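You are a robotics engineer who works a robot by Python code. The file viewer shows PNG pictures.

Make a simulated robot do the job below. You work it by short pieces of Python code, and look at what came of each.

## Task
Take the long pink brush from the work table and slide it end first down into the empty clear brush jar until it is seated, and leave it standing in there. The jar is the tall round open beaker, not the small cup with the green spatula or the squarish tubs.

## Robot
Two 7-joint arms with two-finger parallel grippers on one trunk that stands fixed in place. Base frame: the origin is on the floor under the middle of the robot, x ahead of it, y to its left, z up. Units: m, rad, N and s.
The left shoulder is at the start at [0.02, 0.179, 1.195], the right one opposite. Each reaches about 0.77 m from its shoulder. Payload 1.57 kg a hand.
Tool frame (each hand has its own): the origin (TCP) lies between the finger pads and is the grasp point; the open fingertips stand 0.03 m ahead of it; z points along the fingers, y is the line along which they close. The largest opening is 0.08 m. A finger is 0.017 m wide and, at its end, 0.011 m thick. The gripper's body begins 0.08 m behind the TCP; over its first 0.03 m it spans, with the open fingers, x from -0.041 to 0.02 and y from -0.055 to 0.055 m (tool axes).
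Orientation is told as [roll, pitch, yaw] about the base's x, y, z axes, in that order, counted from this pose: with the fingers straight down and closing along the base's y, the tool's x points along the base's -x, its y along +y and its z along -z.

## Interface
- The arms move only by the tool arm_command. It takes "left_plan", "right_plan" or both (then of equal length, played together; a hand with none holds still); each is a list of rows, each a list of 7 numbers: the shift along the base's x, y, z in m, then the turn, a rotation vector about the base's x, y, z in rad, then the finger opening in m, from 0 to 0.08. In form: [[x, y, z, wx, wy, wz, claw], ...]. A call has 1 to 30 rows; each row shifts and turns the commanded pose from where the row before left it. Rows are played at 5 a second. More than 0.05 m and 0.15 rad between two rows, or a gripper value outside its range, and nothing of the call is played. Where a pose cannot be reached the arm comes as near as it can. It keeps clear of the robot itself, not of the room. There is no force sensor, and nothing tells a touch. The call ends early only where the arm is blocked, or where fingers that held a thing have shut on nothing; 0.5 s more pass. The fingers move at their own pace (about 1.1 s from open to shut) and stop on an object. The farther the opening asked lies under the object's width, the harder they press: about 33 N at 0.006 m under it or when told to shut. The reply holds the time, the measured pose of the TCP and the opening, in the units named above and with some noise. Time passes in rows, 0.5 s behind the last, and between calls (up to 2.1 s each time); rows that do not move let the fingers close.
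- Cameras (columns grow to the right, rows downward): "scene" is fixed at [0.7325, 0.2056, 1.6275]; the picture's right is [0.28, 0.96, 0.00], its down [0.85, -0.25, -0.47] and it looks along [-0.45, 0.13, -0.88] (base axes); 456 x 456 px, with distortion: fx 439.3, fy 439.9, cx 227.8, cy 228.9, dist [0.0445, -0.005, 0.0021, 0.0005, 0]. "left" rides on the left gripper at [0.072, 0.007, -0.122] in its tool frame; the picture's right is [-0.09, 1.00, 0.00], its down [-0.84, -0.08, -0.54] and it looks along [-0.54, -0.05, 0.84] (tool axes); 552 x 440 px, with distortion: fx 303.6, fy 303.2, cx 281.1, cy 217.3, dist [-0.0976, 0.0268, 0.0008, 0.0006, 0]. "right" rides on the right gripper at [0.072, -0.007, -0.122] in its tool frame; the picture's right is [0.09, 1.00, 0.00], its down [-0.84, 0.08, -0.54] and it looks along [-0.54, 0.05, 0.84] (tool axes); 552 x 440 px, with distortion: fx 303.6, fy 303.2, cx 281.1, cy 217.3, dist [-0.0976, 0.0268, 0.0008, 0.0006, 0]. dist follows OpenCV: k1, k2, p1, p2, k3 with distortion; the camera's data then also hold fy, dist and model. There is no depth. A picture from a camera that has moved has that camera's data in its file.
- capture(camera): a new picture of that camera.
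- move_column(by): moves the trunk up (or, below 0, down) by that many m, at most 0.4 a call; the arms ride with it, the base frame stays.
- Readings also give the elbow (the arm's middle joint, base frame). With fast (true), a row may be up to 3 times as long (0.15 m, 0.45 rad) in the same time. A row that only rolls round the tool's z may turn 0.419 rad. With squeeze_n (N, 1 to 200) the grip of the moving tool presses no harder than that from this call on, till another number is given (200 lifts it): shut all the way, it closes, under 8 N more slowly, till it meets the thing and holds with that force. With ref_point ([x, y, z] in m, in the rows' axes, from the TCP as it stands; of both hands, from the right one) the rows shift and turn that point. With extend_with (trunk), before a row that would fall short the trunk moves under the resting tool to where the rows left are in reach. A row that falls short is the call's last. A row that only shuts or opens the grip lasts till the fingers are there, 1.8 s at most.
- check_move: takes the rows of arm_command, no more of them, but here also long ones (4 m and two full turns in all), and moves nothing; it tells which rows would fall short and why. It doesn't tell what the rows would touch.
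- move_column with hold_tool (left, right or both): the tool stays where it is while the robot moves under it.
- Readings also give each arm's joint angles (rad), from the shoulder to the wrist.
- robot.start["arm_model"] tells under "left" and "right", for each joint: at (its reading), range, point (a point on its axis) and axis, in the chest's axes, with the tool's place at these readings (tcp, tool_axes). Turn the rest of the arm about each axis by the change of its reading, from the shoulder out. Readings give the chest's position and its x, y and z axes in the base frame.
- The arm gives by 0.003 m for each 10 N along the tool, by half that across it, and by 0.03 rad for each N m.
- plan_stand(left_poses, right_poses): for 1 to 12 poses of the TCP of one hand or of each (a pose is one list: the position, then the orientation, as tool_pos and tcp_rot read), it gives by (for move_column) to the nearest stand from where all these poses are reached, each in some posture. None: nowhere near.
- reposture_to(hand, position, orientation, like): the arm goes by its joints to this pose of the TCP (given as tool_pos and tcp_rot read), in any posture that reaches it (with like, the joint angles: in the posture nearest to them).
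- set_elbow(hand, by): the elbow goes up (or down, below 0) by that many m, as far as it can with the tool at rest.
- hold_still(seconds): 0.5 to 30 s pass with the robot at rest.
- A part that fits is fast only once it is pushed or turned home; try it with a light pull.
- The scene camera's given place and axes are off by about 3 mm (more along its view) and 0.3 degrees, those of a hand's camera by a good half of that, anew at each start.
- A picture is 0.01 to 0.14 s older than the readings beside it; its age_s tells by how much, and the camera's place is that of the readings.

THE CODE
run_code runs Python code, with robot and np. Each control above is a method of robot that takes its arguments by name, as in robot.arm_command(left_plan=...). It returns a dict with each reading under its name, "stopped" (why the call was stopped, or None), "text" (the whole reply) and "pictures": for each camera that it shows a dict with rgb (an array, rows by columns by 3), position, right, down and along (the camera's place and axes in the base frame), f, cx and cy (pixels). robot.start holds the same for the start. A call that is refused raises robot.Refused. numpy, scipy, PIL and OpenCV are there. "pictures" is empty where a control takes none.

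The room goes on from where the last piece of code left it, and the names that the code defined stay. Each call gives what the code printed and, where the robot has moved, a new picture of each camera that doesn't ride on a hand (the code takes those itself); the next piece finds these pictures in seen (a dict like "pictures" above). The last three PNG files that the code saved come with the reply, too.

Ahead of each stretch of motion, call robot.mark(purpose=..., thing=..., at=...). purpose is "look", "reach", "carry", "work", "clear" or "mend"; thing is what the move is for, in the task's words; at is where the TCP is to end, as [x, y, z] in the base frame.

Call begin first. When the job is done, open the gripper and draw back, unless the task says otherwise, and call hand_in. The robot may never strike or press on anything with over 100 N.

Request:
begin()

```text
The code runs in /workdir/runs/start0.
time: 0.0
left_tool_pos: [0.2848, 0.3739, 1.0289]
left_tcp_rot: [-0.001, -0.001, 0.0]
left_opening: 0.0797
left_joint angles: [0.349, 1.749, -0.307, 2.087, 1.74, -1.529, 0.454]
left_elbow: [0.0313, 0.4655, 1.2484]
right_tool_pos: [0.4017, 0.0063, 0.9657]
right_tcp_rot: [-0.001, 0.0, 0.002]
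right_opening: 0.0799
right_joint angles: [1.363, 0.312, -1.372, 1.639, -1.759, 1.716, -1.85]
right_elbow: [0.3019, -0.2421, 1.1405]
trunk travel left (down, up): [-0.248, 0.322]
chest position: [0.0003, -0.0001, 1.1948]
chest axes: [[1.0, 0.0, 0.0], [0.0, 1.0, 0.0], [0.0, 0.0, 1.0]]
at 0 s; pictures: scene
```

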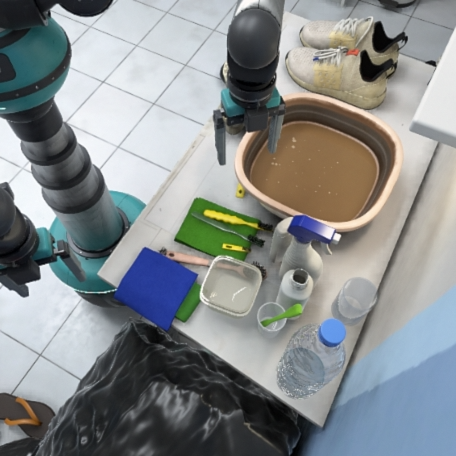

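```python
from PIL import Image
import cv2
print(robot.start.keys())
print(robot.start['text'])
print(robot.start['arm_model'])
S=robot.capture(camera='scene')
sp=S['pictures']['scene']
print({k:v for k,v in sp.items() if k!='rgb'})
Image.fromarray(sp['rgb']).resize((1368,1368),Image.LANCZOS).save('s.png')
L=robot.capture(camera='left');R=robot.capture(camera='right')
lp=L['pictures']['left'];rp=R['pictures']['right']
Image.fromarray(lp['rgb']).resize((1104,880),Image.LANCZOS).save('l.png')
Image.fromarray(rp['rgb']).resize((1104,880),Image.LANCZOS).save('r.png')
print({k:v for k,v in rp.items() if k!='rgb'})
print({k:v for k,v in lp.items() if k!='rgb'})
```

```text
dict_keys(['stopped', 'text', 'time', 'left_tool_pos', 'left_tcp_rot', 'left_opening', 'left_joint angles', 'left_elbow', 'right_tool_pos', 'right_tcp_rot', 'right_opening', 'right_joint angles', 'right_elbow', 'trunk travel left (down, up)', 'chest position', 'chest axes', 'pictures', 'arm_model'])
time: 0.0
left_tool_pos: [0.2848, 0.3739, 1.0289]
left_tcp_rot: [-0.001, -0.001, 0.0]
left_opening: 0.0797
left_joint angles: [0.349, 1.749, -0.307, 2.087, 1.74, -1.529, 0.454]
left_elbow: [0.0313, 0.4655, 1.2484]
right_tool_pos: [0.4017, 0.0063, 0.9657]
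right_tcp_rot: [-0.001, 0.0, 0.002]
right_opening: 0.0799
right_joint angles: [1.363, 0.312, -1.372, 1.639, -1.759, 1.716, -1.85]
right_elbow: [0.3019, -0.2421, 1.1405]
trunk travel left (down, up): [-0.248, 0.322]
chest position: [0.0003, -0.0001, 1.1948]
chest axes: [[1.0, 0.0, 0.0], [0.0, 1.0, 0.0], [0.0, 0.0, 1.0]]
{'left': {'at': [0.34924, 1.74952, -0.3077, 2.08672, 1.73974, -1.52856, 0.45448], 'range': [[-1.15192, 2.96706], [-0.40143, 2.56563], [-2.56563, 2.56563], [0.03491, 2.51327], [-2.86234, 2.86234], [-2.00713, 2.00713], [-3.00197, 3.00197]], 'point': [[0.02, 0.1132, 0.0], [0.02, 0.1792, 0.0], [0.0147, 0.2652, 0.0146], [0.0305, 0.4673, 0.0499], [0.1202, 0.4546, 0.0511], [0.2842, 0.3744, 0.0433], [0.2842, 0.3744, -0.0117]], 'axis': [[0.0, -1.0, 0.0], [0.9396, 0.0, 0.3422], [0.0608, -0.9841, -0.1671], [0.0363, 0.1694, -0.9849], [-0.8977, 0.4387, 0.0423], [-0.4391, -0.8985, -0.0001], [0.0, -0.0001, 1.0]], 'slides': [False, False, False, False, False, False, False], 'tcp': [0.2842, 0.3744, -0.1667], 'tool_axes': [[-1.0, 0.0001, 0.0], [0.0001, 1.0, 0.0001], [0.0, 0.0001, -1.0]]}, 'right': {'at': [1.3638, 0.31311, -1.37165, 1.63817, -1.76016, 1.71566, -1.84987], 'range': [[-1.15192, 2.96706], [-0.40143, 2.56563], [-2.56563, 2.56563], [0.03491, 2.51327], [-2.86234, 2.86234], [-2.00713, 2.00713], [-3.00197, 3.00197]], 'point': [[0.02, -0.1132, 0.0], [0.02, -0.1792, 0.0], [0.1013, -0.2061, -0.0171], [0.3006, -0.2425, -0.0532], [0.351, -0.1676, -0.0461], [0.4009, 0.0063, -0.0197], [0.4009, 0.0063, -0.0747]], 'axis': [[0.0, -1.0, 0.0], [-0.2055, 0.0, -0.9787], [0.9311, -0.308, -0.1955], [0.1418, -0.1881, 0.9718], [0.2727, 0.9512, 0.1443], [-0.9613, 0.2756, 0.0], [0.0, 0.0, -1.0]], 'slides': [False, False, False, False, False, False, False], 'tcp': [0.4009, 0.0062, -0.2297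], 'tool_axes': [[-1.0, 0.0001, 0.0], [0.0001, 1.0, 0.0], [0.0, 0.0, -1.0]]}}
{'position': array([0.7325, 0.2056, 1.6275]), 'right': array([0.2771, 0.9608, 0.    ]), 'down': array([ 0.8502, -0.2452, -0.4658]), 'along': array([-0.4476,  0.1291, -0.8849]), 'f': 439.3, 'cx': 227.8, 'cy': 228.9, 'fy': 439.9, 'dist': array([ 0.0445, -0.005 ,  0.0021,  0.0005,  0.    ]), 'model': 'radial', 'age_s': 0.086}
{'position': array([3.2790e-01, 3.0000e-04, 1.0875e+00]), 'right': array([-0.093 ,  0.9957,  0.0021]), 'down': array([0.8369, 0.077 , 0.5419]), 'along': array([ 0.5394,  0.0521, -0.8404]), 'f': 303.6, 'cx': 281.1, 'cy': 217.3, 'fy': 303.2, 'dist': array([-0.0976,  0.0268,  0.0008,  0.0006,  0.    ]), 'model': 'radial', 'age_s': 0.073}
{'position': array([0.2101, 0.38  , 1.1505]), 'right': array([0.0923, 0.9957, 0.0017]), 'down': array([ 0.8365, -0.0784,  0.5423]), 'along': array([ 0.5402, -0.0487, -0.8402]), 'f': 303.6, 'cx': 281.1, 'cy': 217.3, 'fy': 303.2, 'dist': array([-0.0976,  0.0268,  0.0008,  0.0006,  0.    ]), 'model': 'radial', 'age_s': 0.085}
at 0 s; pictures: s.png, l.png, r.png
```

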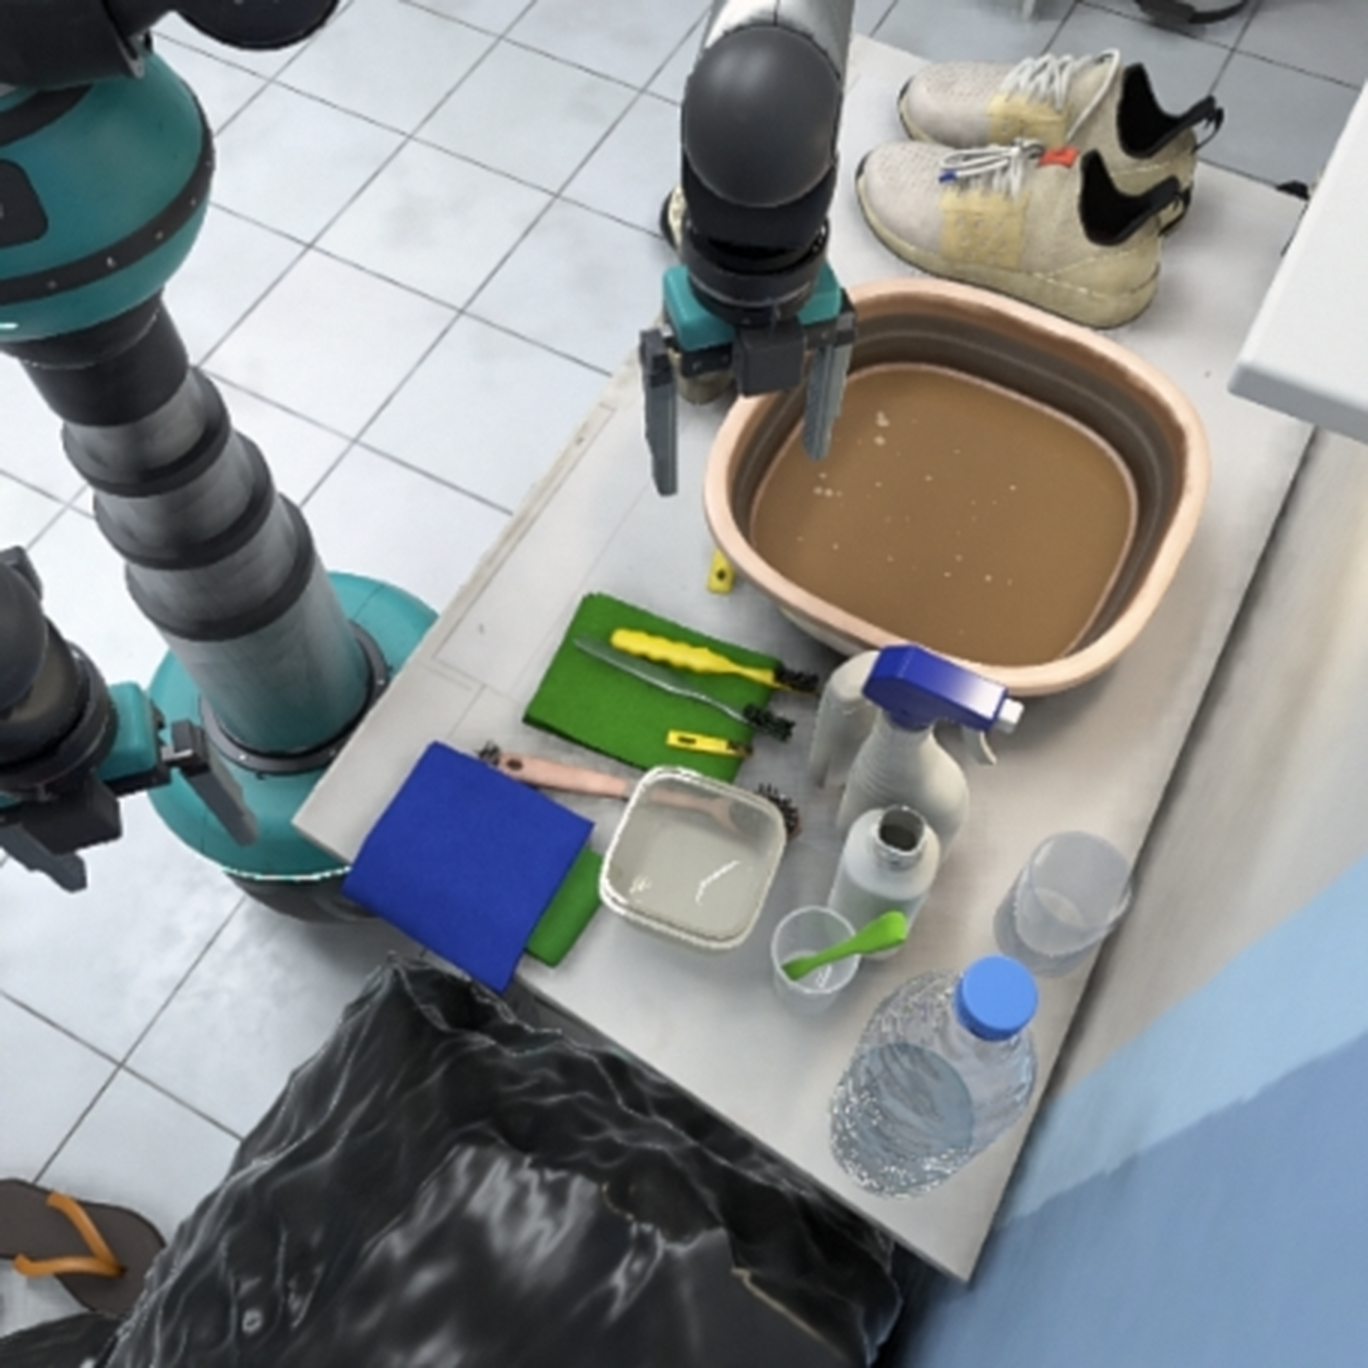

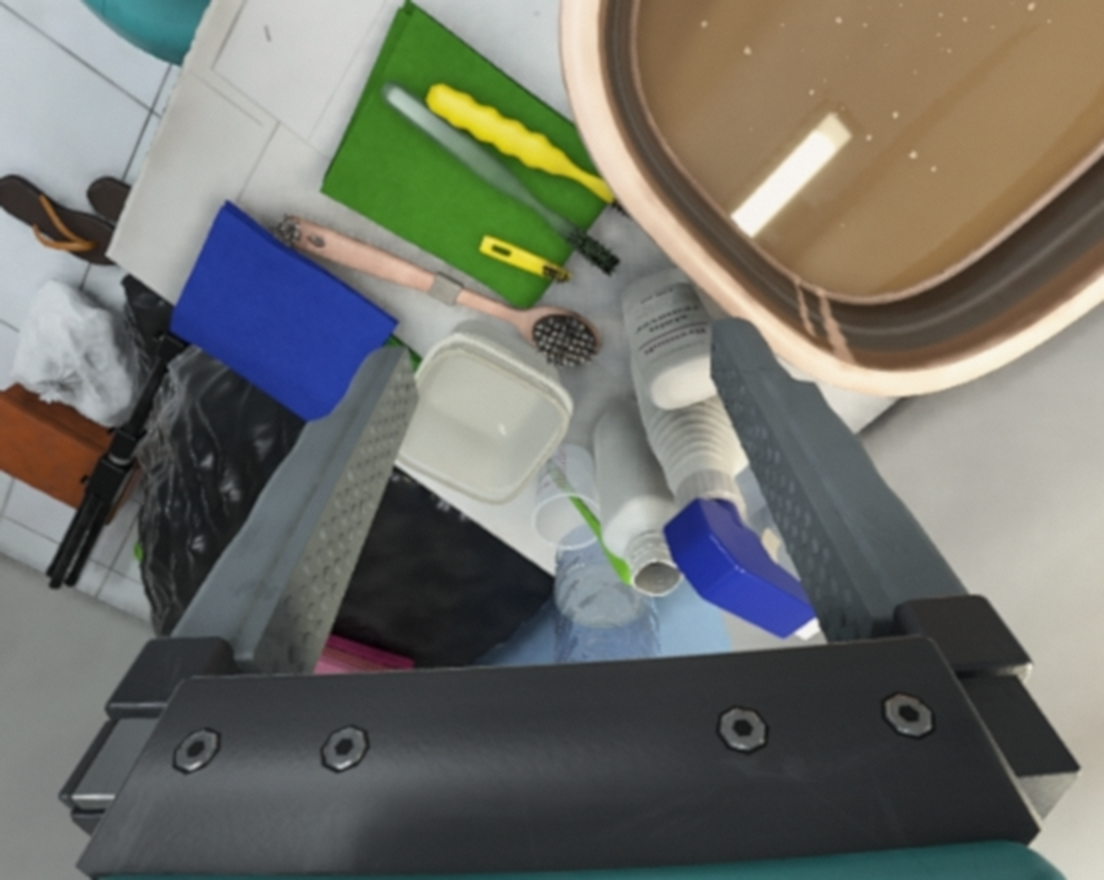

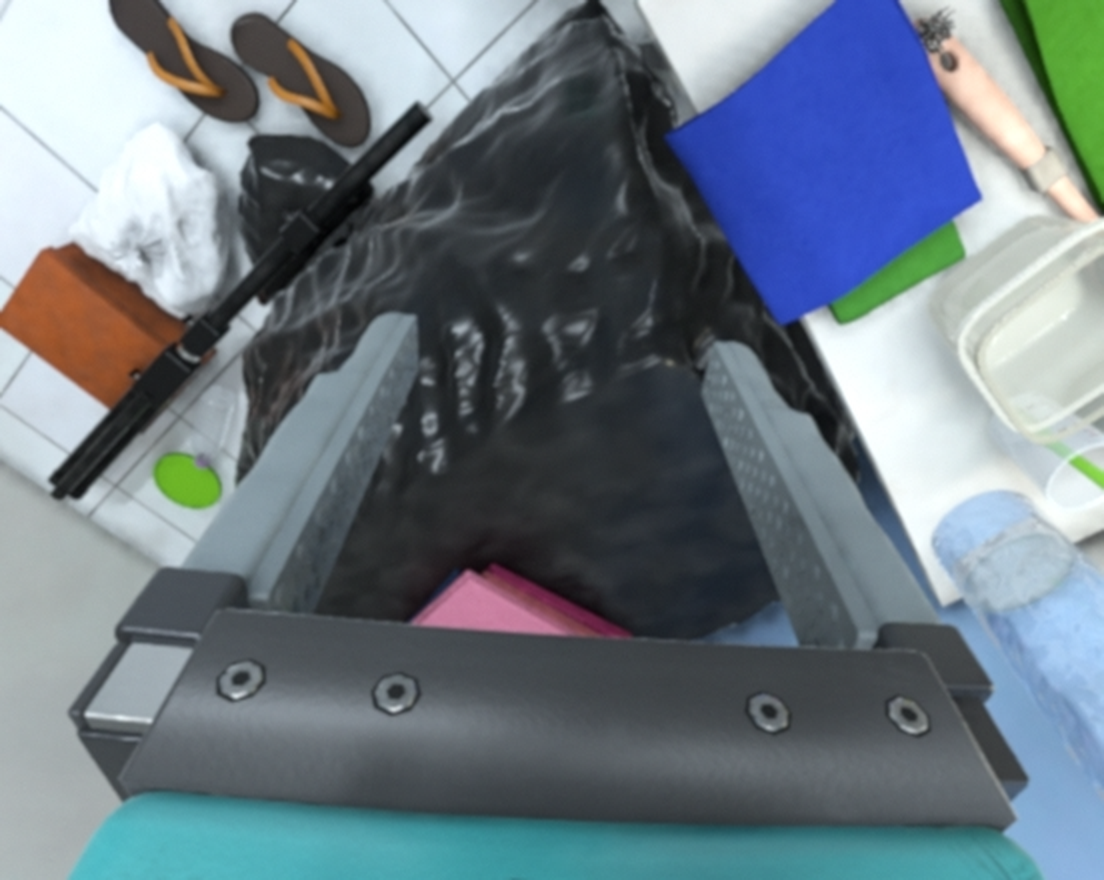

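```python
def K(p): return np.array([[p['f'],0,p['cx']],[0,p['fy'],p['cy']],[0,0,1.]])
def Rm(p): return np.array([p['right'],p['down'],p['along']]).T
def ray(p,u,v):
    n=cv2.undistortPoints(np.array([[[u,v]]],float),K(p),np.array(p['dist']))[0,0]
    d=Rm(p)@np.array([n[0],n[1],1]); return np.array(p['position']),d/np.linalg.norm(d)
def onz(p,u,v,z):
    o,d=ray(p,u,v); return o+d*(z-o[2])/d[2]
def proj(p,X):
    X=np.atleast_2d(np.array(X,float)); c=(X-p['position'])@Rm(p)
    uv,_=cv2.projectPoints(c,np.zeros(3),np.zeros(3),K(p),np.array(p['dist'])); return uv[:,0]
def tri(obs):
    A=np.zeros((3,3));b=np.zeros(3)
    for p,u,v in obs:
        o,d=ray(p,u,v);M=np.eye(3)-np.outer(d,d);A+=M;b+=M@o
    X=np.linalg.solve(A,b)
    return X,[np.round(proj(p,X)[0]-[u,v],1) for p,u,v in obs]
from PIL import ImageDraw
def crop(p,box,s,name,pts=None,grid=10,lines=None):
    x0,y0,x1,y1=box
    im=Image.fromarray(p['rgb']).crop(box).resize(((x1-x0)*s,(y1-y0)*s),Image.BICUBIC)
    d=ImageDraw.Draw(im)
    f=lambda u,v:((u-x0+.5)*s,(v-y0+.5)*s)
    if grid:
        for x in range(x0,x1):
            if x%grid==0:
                d.line([f(x,y0-.5),f(x,y0+1)],fill='red'); d.text((f(x,0)[0]+2,10),str(x),fill='red')
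        for y in range(y0,y1):
            if y%grid==0:
                d.line([f(x0-.5,y),f(x0+1,y)],fill='red'); d.text((12,f(0,y)[1]),str(y),fill='red')
        for x in range(x0,x1):
            for y in range(y0,y1):
                if x%grid==0 and y%grid==0:
                    a,b=f(x,y); d.ellipse([a-1,b-1,a+1,b+1],fill='red')
    if pts is not None:
        for u,v in pts:
            a,b=f(u,v); d.ellipse([a-2,b-2,a+2,b+2],fill='cyan')
    if lines is not None:
        for l in lines:
            d.line([f(u,v) for u,v in l],fill='magenta')
    im.save(name)
crop(sp,(145,225,285,325),9,'s.png')
crop(lp,(125,90,315,200),7,'l.png')
crop(rp,(440,0,552,130),9,'r.png')
```

```text
at 0 s; pictures: s.png, l.png, r.png
```

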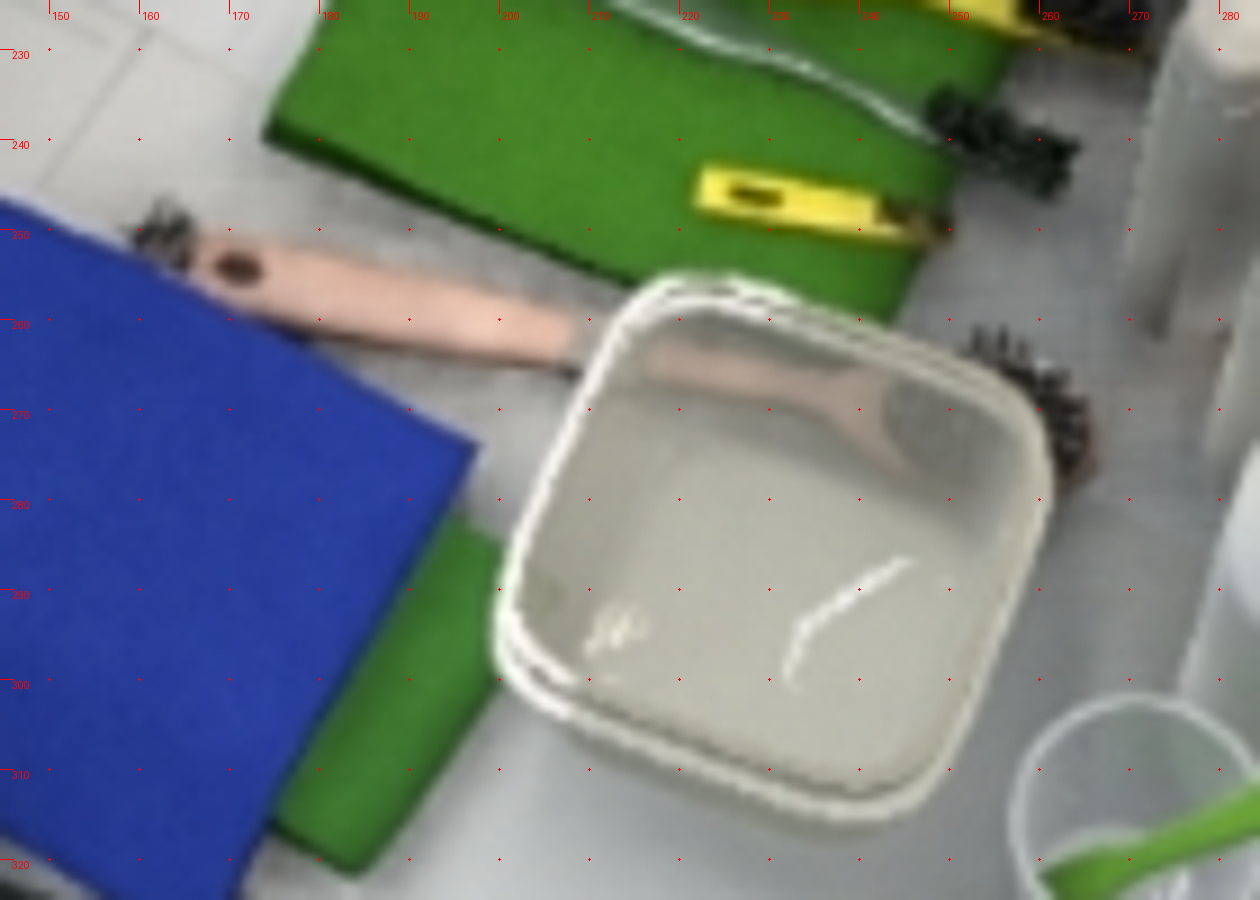

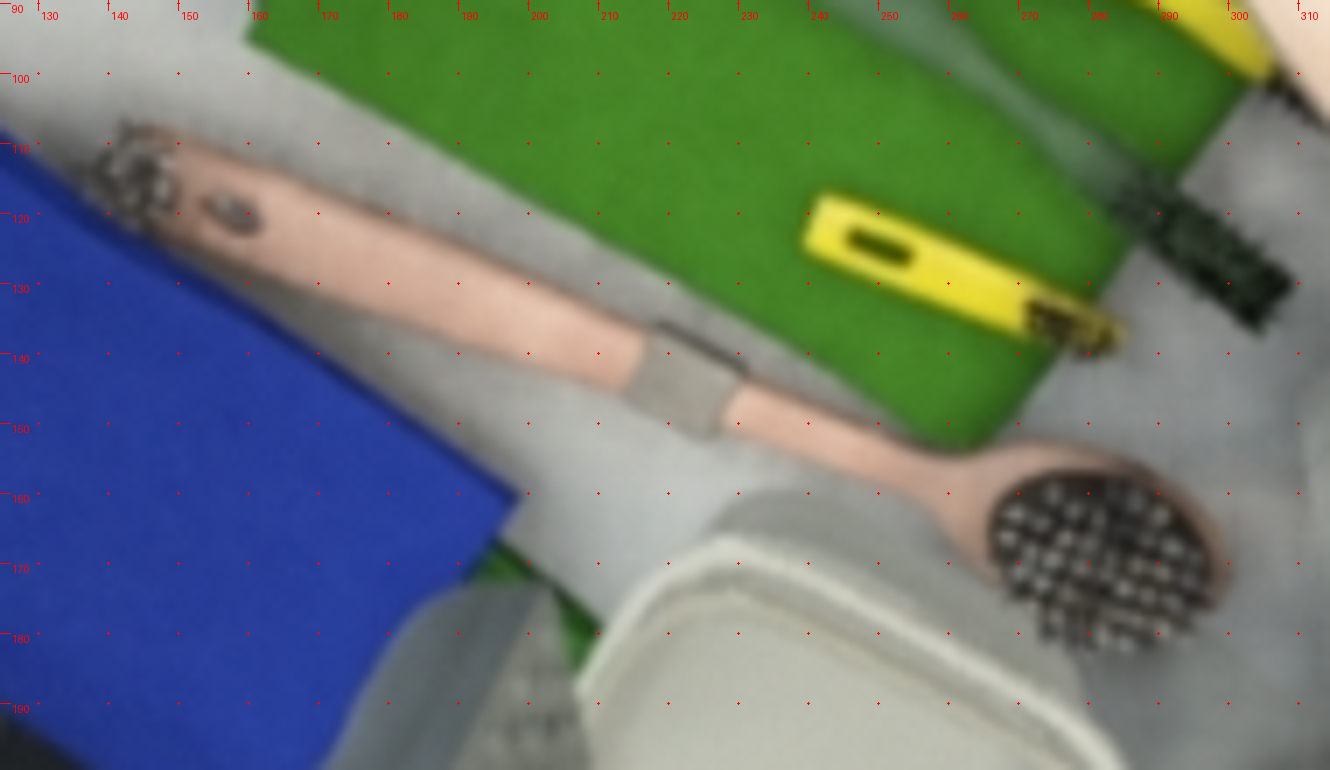

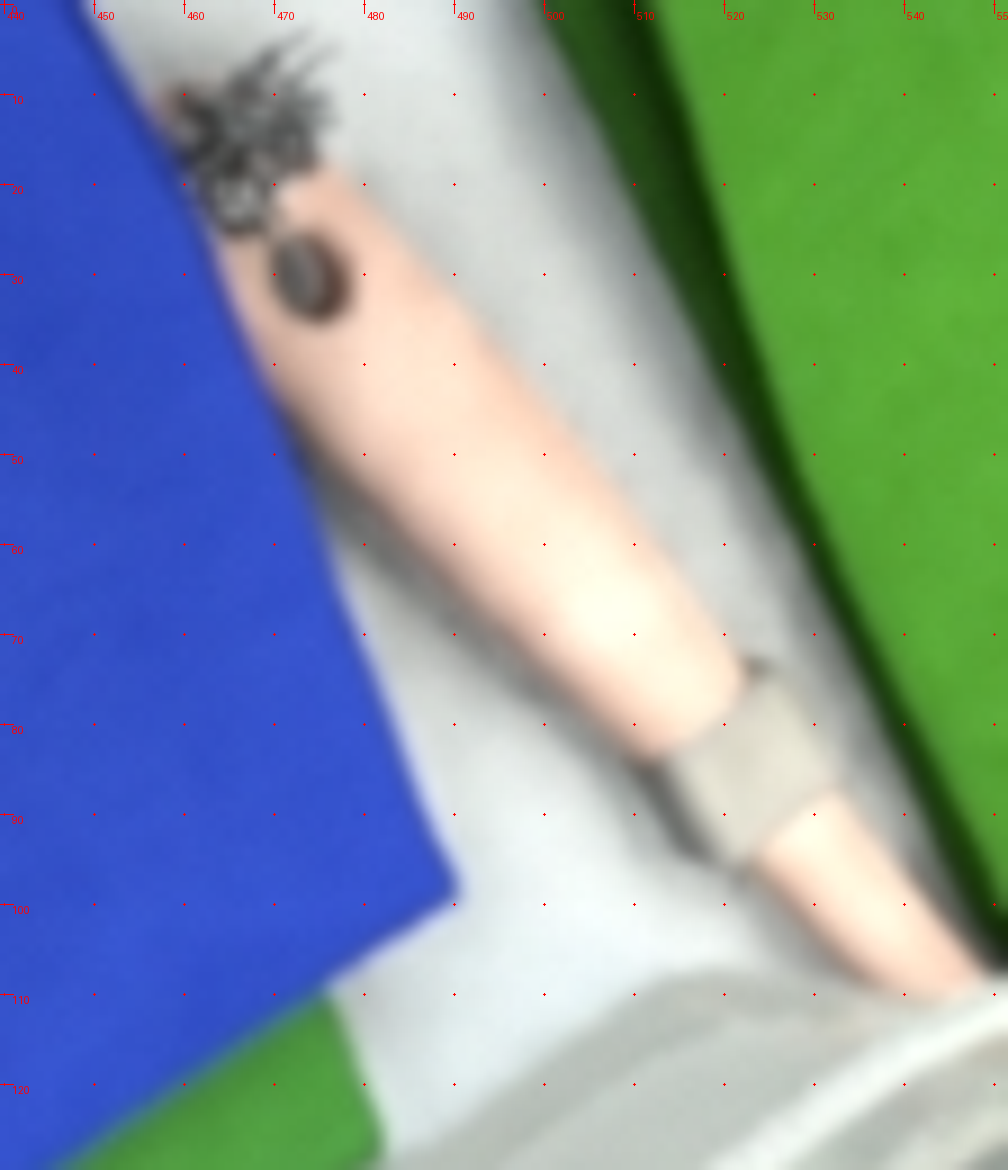

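```python
np.set_printoptions(precision=4,suppress=True)
print('hole',tri([(sp,171,254.3),(lp,157.5,120),(rp,474,30.3)]))
print('band1',tri([(sp,208.5,262.5),(lp,215.5,141.5),(rp,518.5,80)]))
print('band2',tri([(sp,216.5,264.5),(lp,229.3,147.3),(rp,527.5,90.5)]))
print('blue corner',tri([(sp,197.7,274),(lp,198.7,160.7),(rp,490.7,99)]))
print('green corner',tri([(sp,173.8,239.5),(lp,159.5,95)]))
print('yellow hole',tri([(sp,228.4,246),(lp,250.3,124.8)]))
print('table corner',tri([(sp,97.5,274.5),(lp,53,127)]))
print('neck',tri([(sp,235,268.3),(lp,259,158)]))
print('head end',tri([(sp,266.5,275),(lp,300,172)]))
print('blue corner2',tri([(sp,167,330.5),(lp,154,210),(rp,391,161.5)]))
print('blue corner3',tri([(sp,114,295.5),(lp,85,165),(rp,333.5,67)]))
crop(sp,(300,255,400,355),11,'s.png')
crop(lp,(250,190,430,335),7,'l.png')
crop(sp,(240,195,400,425),6,'r.png')
```

```text
hole (array([0.3045, 0.199 , 0.7321]), [array([ 0.9, -0.8]), array([-0.1,  1.4]), array([-2.1, -0.9])])
band1 (array([0.3451, 0.2738, 0.729 ]), [array([ 0.5, -1. ]), array([0.3, 1.4]), array([-1.9, -0.7])])
band2 (array([0.355 , 0.2908, 0.7288]), [array([ 1. , -0.9]), array([-0.7,  0.9]), array([-2. , -0.3])])
blue corner (array([0.3686, 0.2444, 0.7365]), [array([ 0.9, -0.8]), array([-0.2,  1.3]), array([-1.8, -0.9])])
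green corner (array([0.2705, 0.2109, 0.7296]), [array([0.1, 0. ]), array([-0.2, -0. ])])
yellow hole (array([0.3227, 0.3264, 0.7331]), [array([0.5, 0. ]), array([-0.8, -0.2])])
table corner (array([0.2979, 0.0279, 0.7128]), [array([-0.6, -0.4]), array([1.3, 0.5])])
neck (array([0.3755, 0.3288, 0.7235]), [array([1.6, 0. ]), array([-2.3, -0.4])])
head end (array([0.4071, 0.3903, 0.718 ]), [array([ 0.7, -0.1]), array([-1. , -0.1])])
blue corner2 (array([0.4602, 0.1499, 0.7222]), [array([-1.3, -3.3]), array([5.1, 4.4]), array([-4.6, -2.7])])
blue corner3 (array([0.36  , 0.0596, 0.7232]), [array([ 0.5, -1.1]), array([0.9, 0.7]), array([-2.3,  0.4])])
at 0 s; pictures: s.png, l.png, r.png
```

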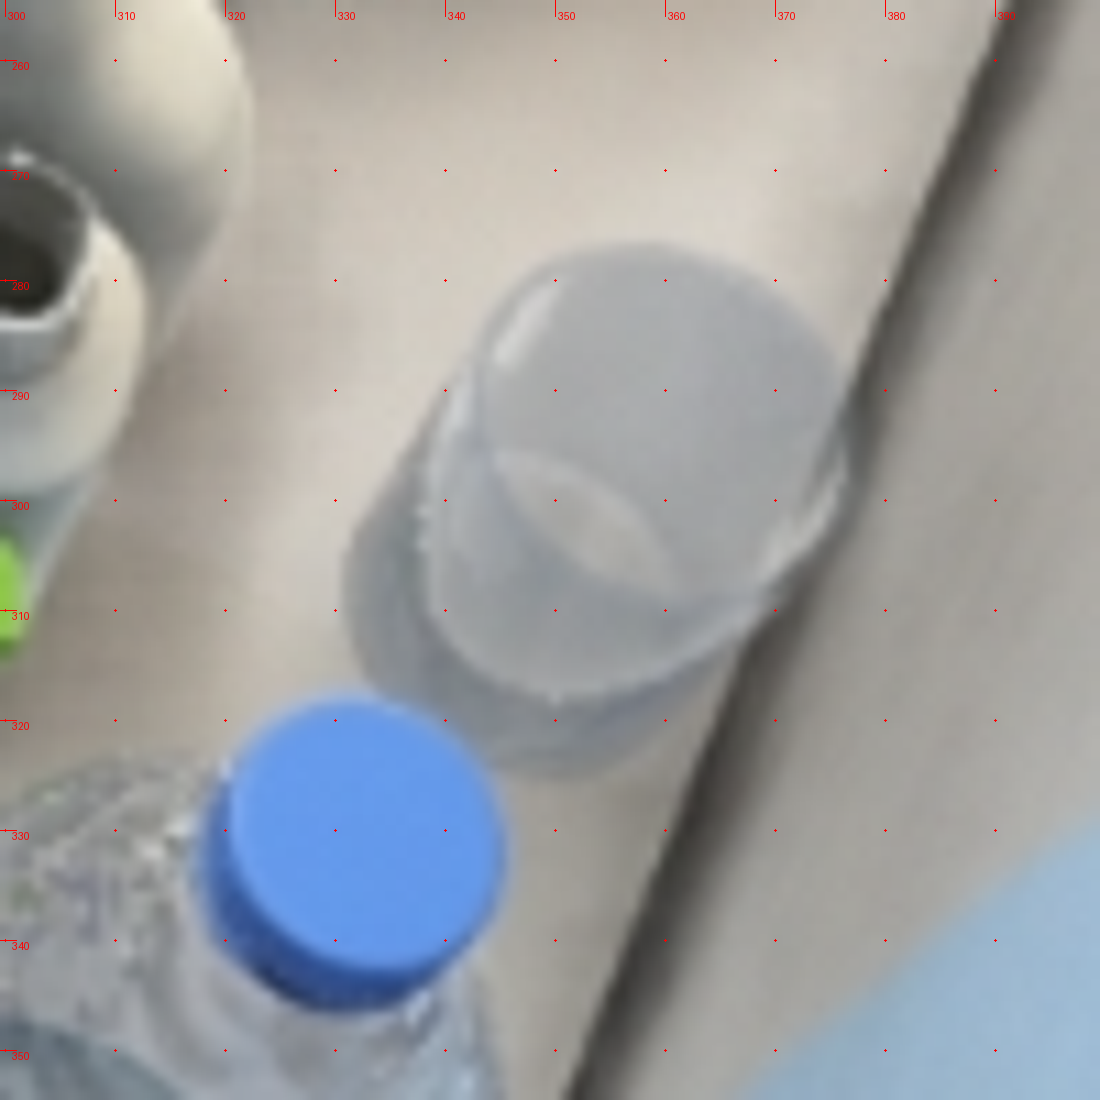

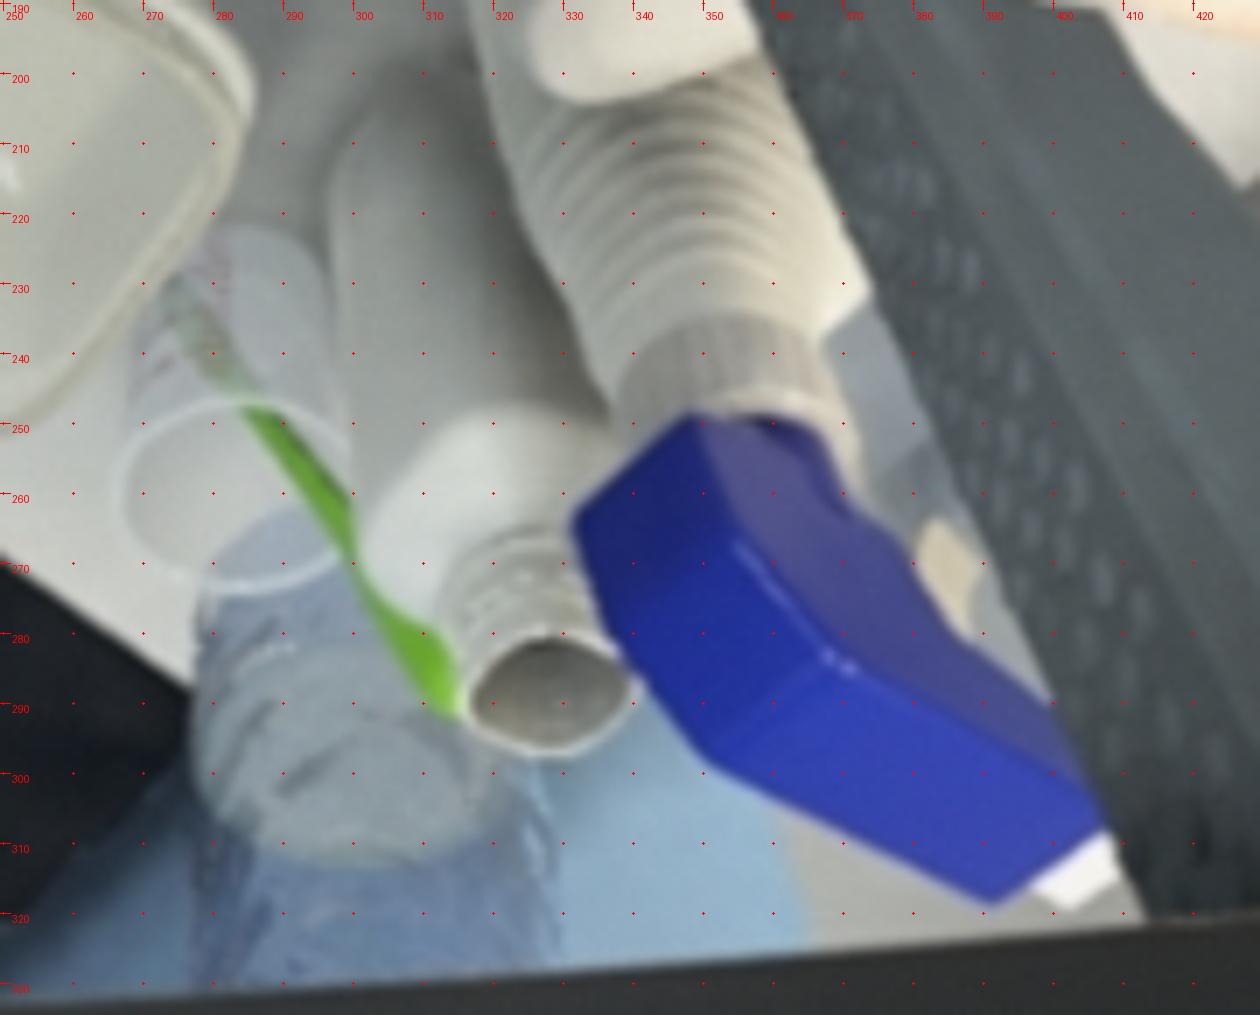

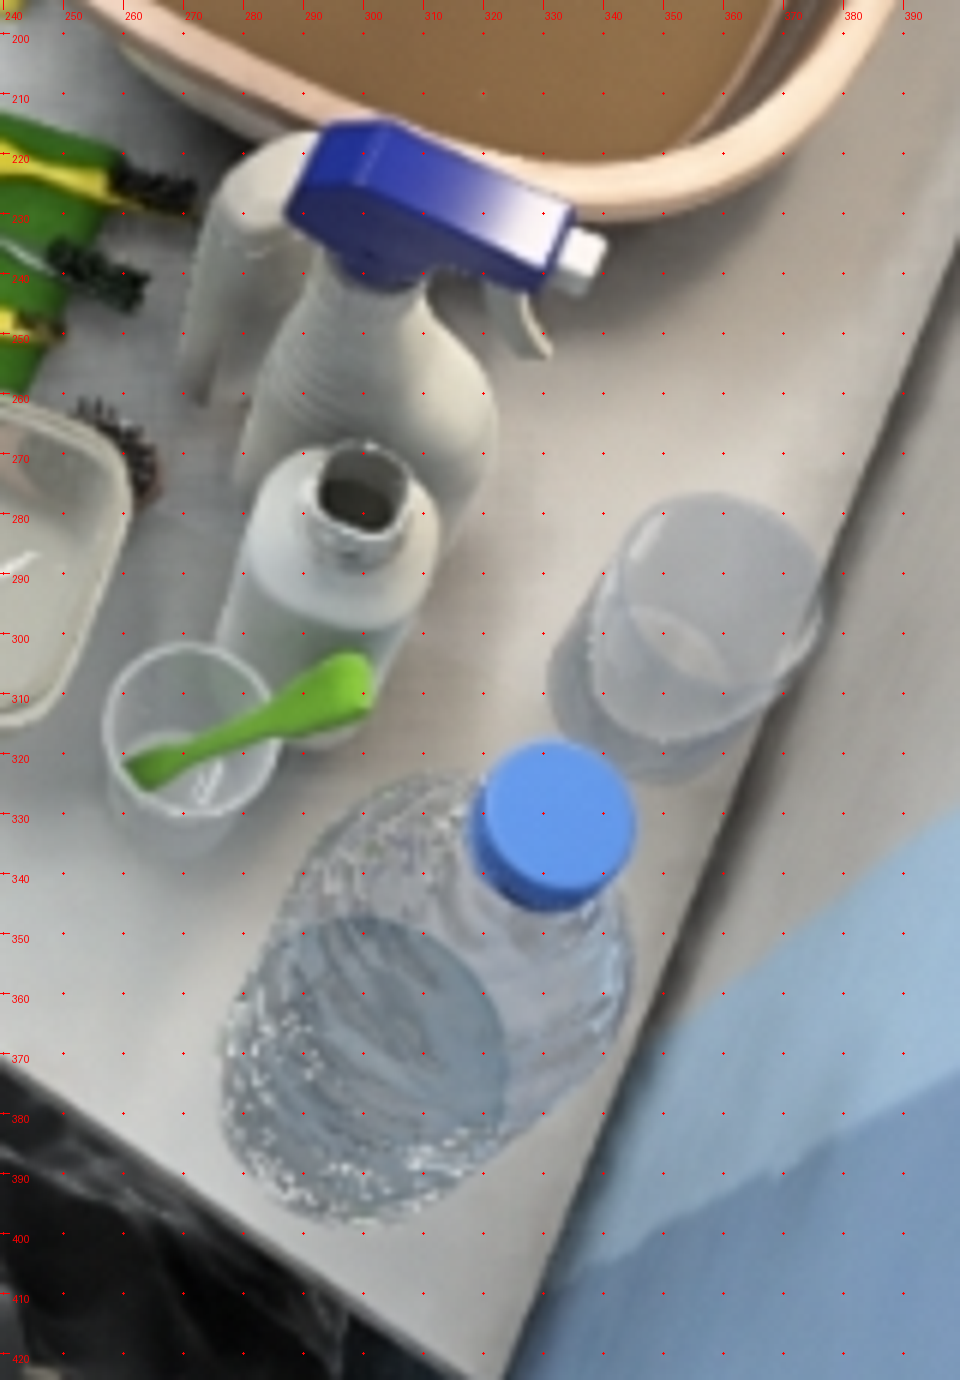

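```python
imgs=[robot.capture(camera='scene')['pictures']['scene']['rgb'].astype(float) for i in range(8)]
sa=dict(sp); sa['rgb']=np.mean(imgs,0).astype(np.uint8)
zt=0.716
b=onz(sp,347,310,zt);print(b)
for z in [.78,.8,.82,.84,.86]: print(z,onz(sp,359.8,293,z))
print('bottle mouth',tri([(sp,300,276),(lp,327.5,289)]))
print('cup rim',tri([(sp,271,316),(lp,284,260.5)]))
print('spatula',tri([(sp,300,308),(lp,314,288)]))
print('nozzle',tri([(sp,338,237),(lp,404,315)]))
print('water bottle base',onz(sp,298,375,zt))
for z in [.9,.95,1.0,1.03,1.05]: print(z,onz(sp,333,330.5,z))
print('table corner far',onz(sp,322.5,427,zt),onz(sp,436,140,zt))
print('tub rim',tri([(sp,218,255.5),(lp,227,166.5)]))
def circ(c,r,n=40): 
    t=np.linspace(0,2*np.pi,n); return np.c_[c[0]+r*np.cos(t),c[1]+r*np.sin(t),np.full(n,c[2])]
e=dict(sa); a=sa['rgb'].astype(float); e['rgb']=np.clip((a-110)*2.5,0,255).astype(np.uint8)
crop(e,(320,265,390,335),16,'s.png')
```

```text
[0.5284 0.5282 0.716 ]
0.78 [0.5173 0.5443 0.78  ]
0.8 [0.5223 0.5364 0.8   ]
0.82 [0.5274 0.5284 0.82  ]
0.84 [0.5325 0.5204 0.84  ]
0.86 [0.5376 0.5124 0.86  ]
bottle mouth (array([0.4866, 0.4114, 0.8896]), [array([ 0.1, -0. ]), array([-0.1, -0. ])])
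cup rim (array([0.5174, 0.3556, 0.7953]), [array([ 0.5, -0.1]), array([-0.6, -0.1])])
spatula (array([0.5304, 0.3996, 0.8453]), [array([-1. ,  0.2]), array([1.3, 0.2])])
nozzle (array([0.4603, 0.4792, 0.9572]), [array([-0.1,  0. ]), array([0.1, 0. ])])
water bottle base [0.624  0.3818 0.716 ]
0.9 [0.5956 0.4268 0.9   ]
0.95 [0.605  0.4116 0.95  ]
1.0 [0.6144 0.3964 1.    ]
1.03 [0.62   0.3873 1.03  ]
1.05 [0.6238 0.3812 1.05  ]
table corner far [0.7234 0.3931 0.716 ] [0.1704 0.9295 0.716 ]
tub rim (array([0.3607, 0.2935, 0.782 ]), [array([1. , 0.1]), array([-1.5, -0.3])])
at 0 s; pictures: s.png
```

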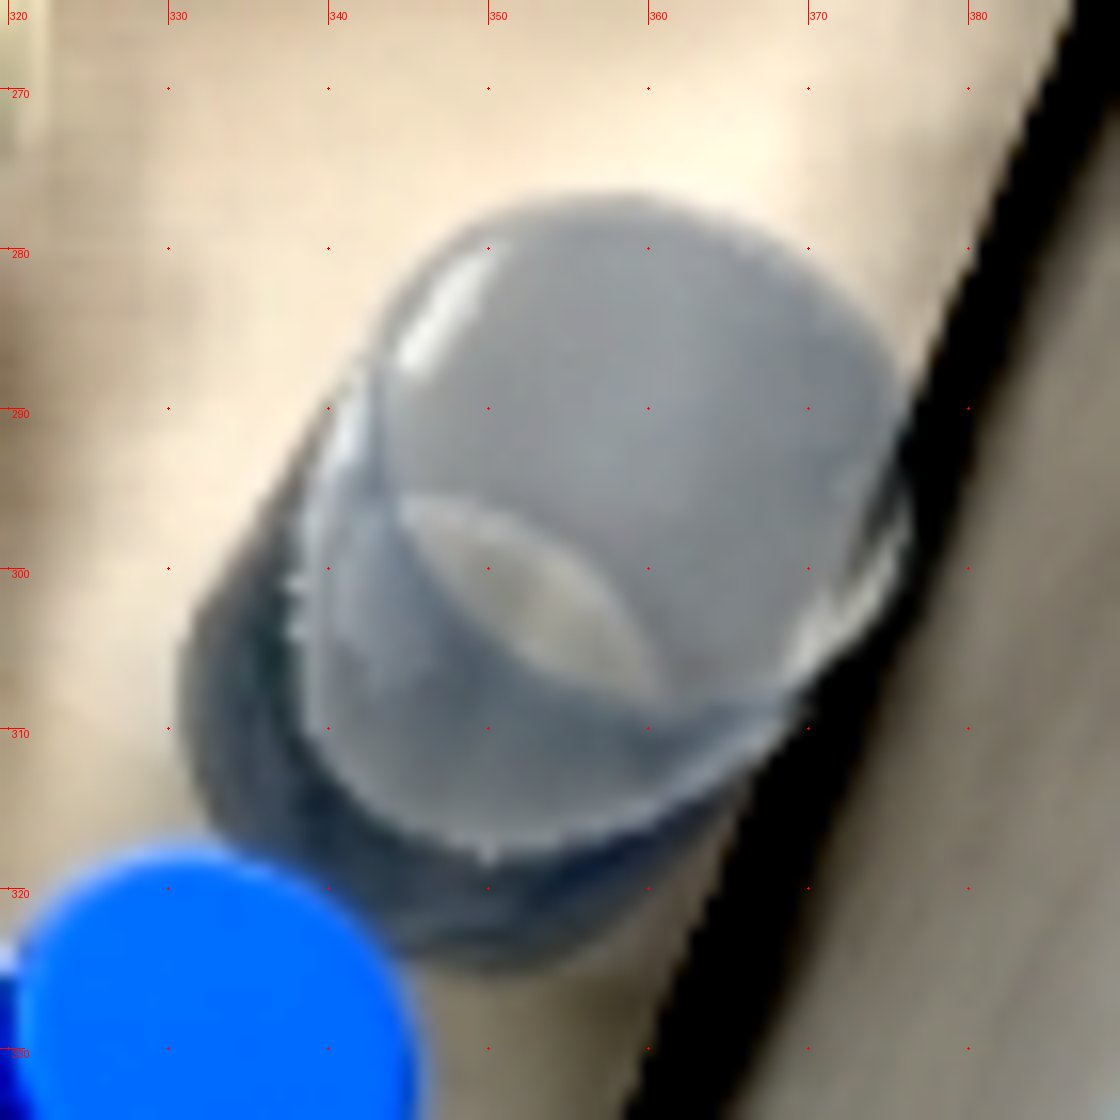

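```python
def avg(cam,n=6):
    ps=[robot.capture(camera=cam)['pictures'][cam] for i in range(n)]
    q=dict(ps[-1]); q['rgb']=np.mean([p['rgb'].astype(float) for p in ps],0).astype(np.uint8)
    for k in ['position','right','down','along']: q[k]=np.mean([p[k] for p in ps],0)
    return q
la=avg('left');ra=avg('right')
crop(la,(180,120,380,270),6,'l.png')
crop(ra,(440,90,552,320),6,'r.png')
crop(sa,(225,0,456,260),5,'s.png')
```

```text
at 0 s; pictures: l.png, r.png, s.png
```

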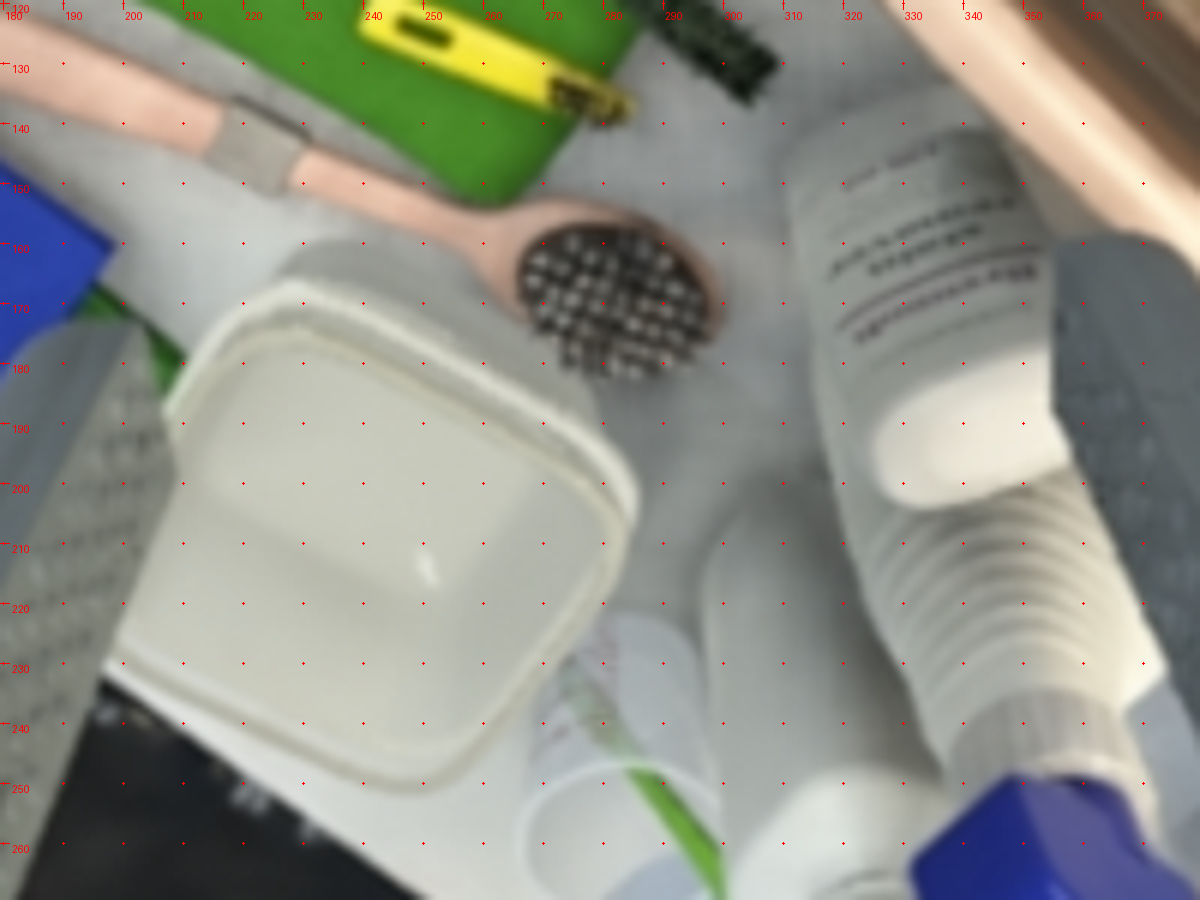

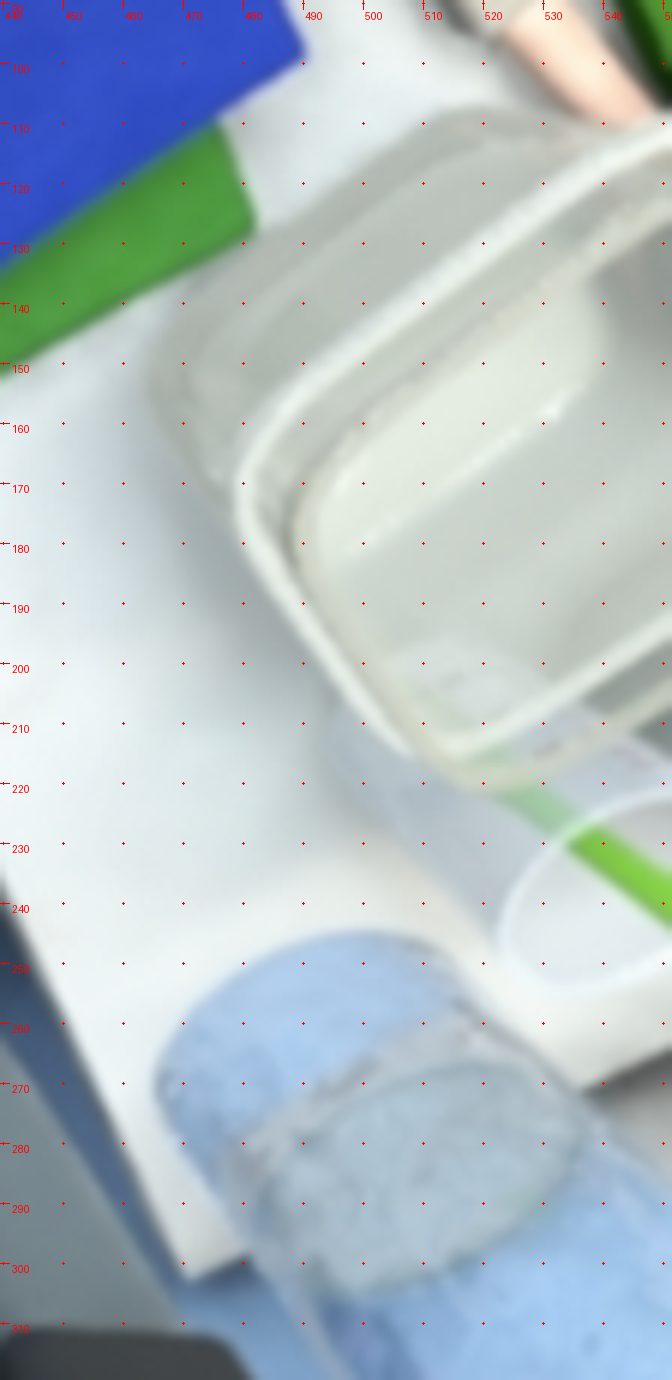

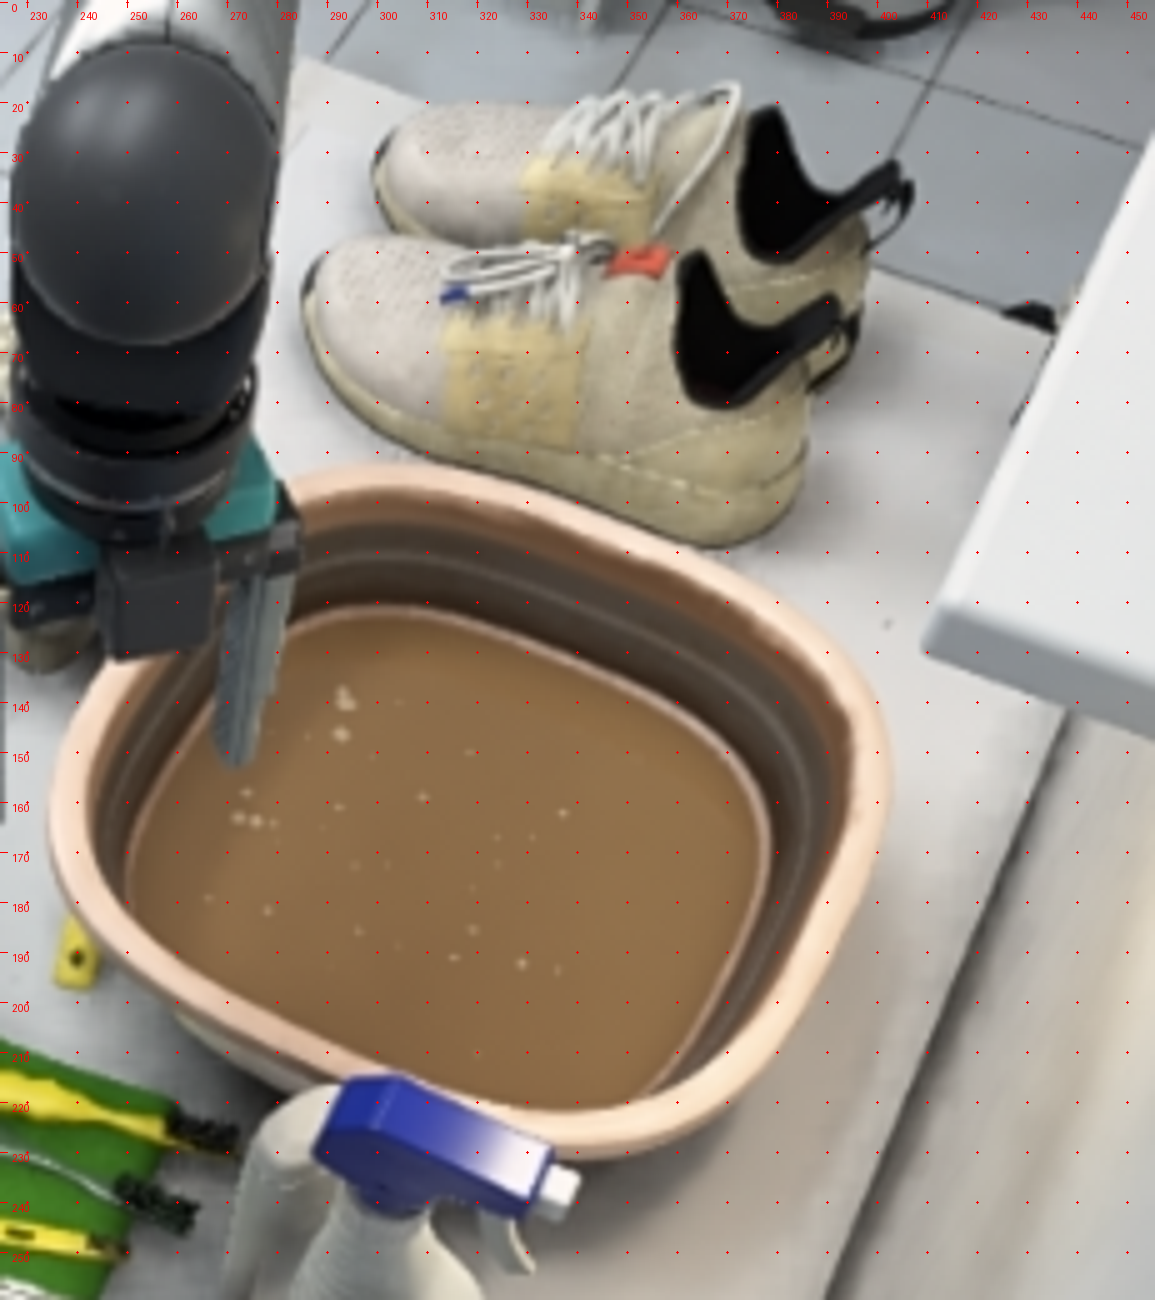

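```python
def ortho(p,z,box,res):
    x0,x1,y0,y1=box
    xs=np.arange(x0,x1,res);ys=np.arange(y0,y1,res)
    Y,X=np.meshgrid(ys,xs)   # rows: x down ; cols: y right
    P=np.c_[X.ravel(),Y.ravel(),np.full(X.size,z)]
    uv=proj(p,P).astype(np.float32)
    c=(P-p['position'])@Rm(p); bad=(c[:,2]<0.02)|(np.hypot(c[:,0],c[:,1])/np.abs(c[:,2])>1.5)
    uv[bad]=-10
    return cv2.remap(p['rgb'],uv[:,0].reshape(X.shape),uv[:,1].reshape(X.shape),cv2.INTER_CUBIC)
def gridim(a,box,res,step=0.05):
    im=Image.fromarray(a);d=ImageDraw.Draw(im);x0,x1,y0,y1=box
    for x in np.arange(np.ceil(x0/step)*step,x1,step):
        d.text((2,(x-x0)/res),'x%.2f'%x,fill='red')
        for y in np.arange(np.ceil(y0/step)*step,y1,step):
            a_,b_=(y-y0)/res,(x-x0)/res; d.ellipse([a_-1.5,b_-1.5,a_+1.5,b_+1.5],fill='red')
    for y in np.arange(np.ceil(y0/step)*step,y1,step): d.text(((y-y0)/res,2),'y%.2f'%y,fill='red')
    return np.array(im)
box=(0.3,0.54,0.2,0.44);res=0.0006
rows=[]
for z in [0.76,0.775,0.79]:
    rows.append(np.hstack([gridim(ortho(p,z,box,res),box,res,0.02) for p in (sa,la,ra)]))
Image.fromarray(np.vstack(rows)).save('s.png')
box=(0.05,0.5,0.3,0.75);res=0.001
rows=[]
for z in [0.82,0.85,0.88]:
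    rows.append(np.hstack([gridim(ortho(p,z,box,res),box,res,0.05) for p in (sa,la)]))
Image.fromarray(np.vstack(rows)).save('l.png')
box=(0.26,0.44,0.15,0.42);res=0.0004
Image.fromarray(np.vstack([gridim(ortho(p,0.728,box,res),box,res,0.02) for p in (sa,la,ra)])).save('r.png')
for z in [1.0,1.1,1.2,1.3,1.4]: print(z,onz(sp,412,120,z),onz(sp,455,134,z),onz(sp,455,27,z), onz(sp,409,130,z-0.02))
```

```text
1.0 [0.2915 0.6848 1.    ] [0.3428 0.7425 1.    ] [0.0896 0.8827 1.    ] [0.2979 0.6837 0.98  ]
1.1 [0.3618 0.6084 1.1   ] [0.4049 0.6569 1.1   ] [0.1921 0.7748 1.1   ] [0.365  0.6098 1.08  ]
1.2 [0.4321 0.532  1.2   ] [0.467  0.5714 1.2   ] [0.2945 0.6669 1.2   ] [0.4321 0.536  1.18  ]
1.3 [0.5023 0.4557 1.3   ] [0.5291 0.4858 1.3   ] [0.397 0.559 1.3  ] [0.4992 0.4622 1.28  ]
1.4 [0.5726 0.3793 1.4   ] [0.5912 0.4003 1.4   ] [0.4994 0.4511 1.4   ] [0.5664 0.3883 1.38  ]
at 0 s; pictures: s.png, l.png, r.png
```

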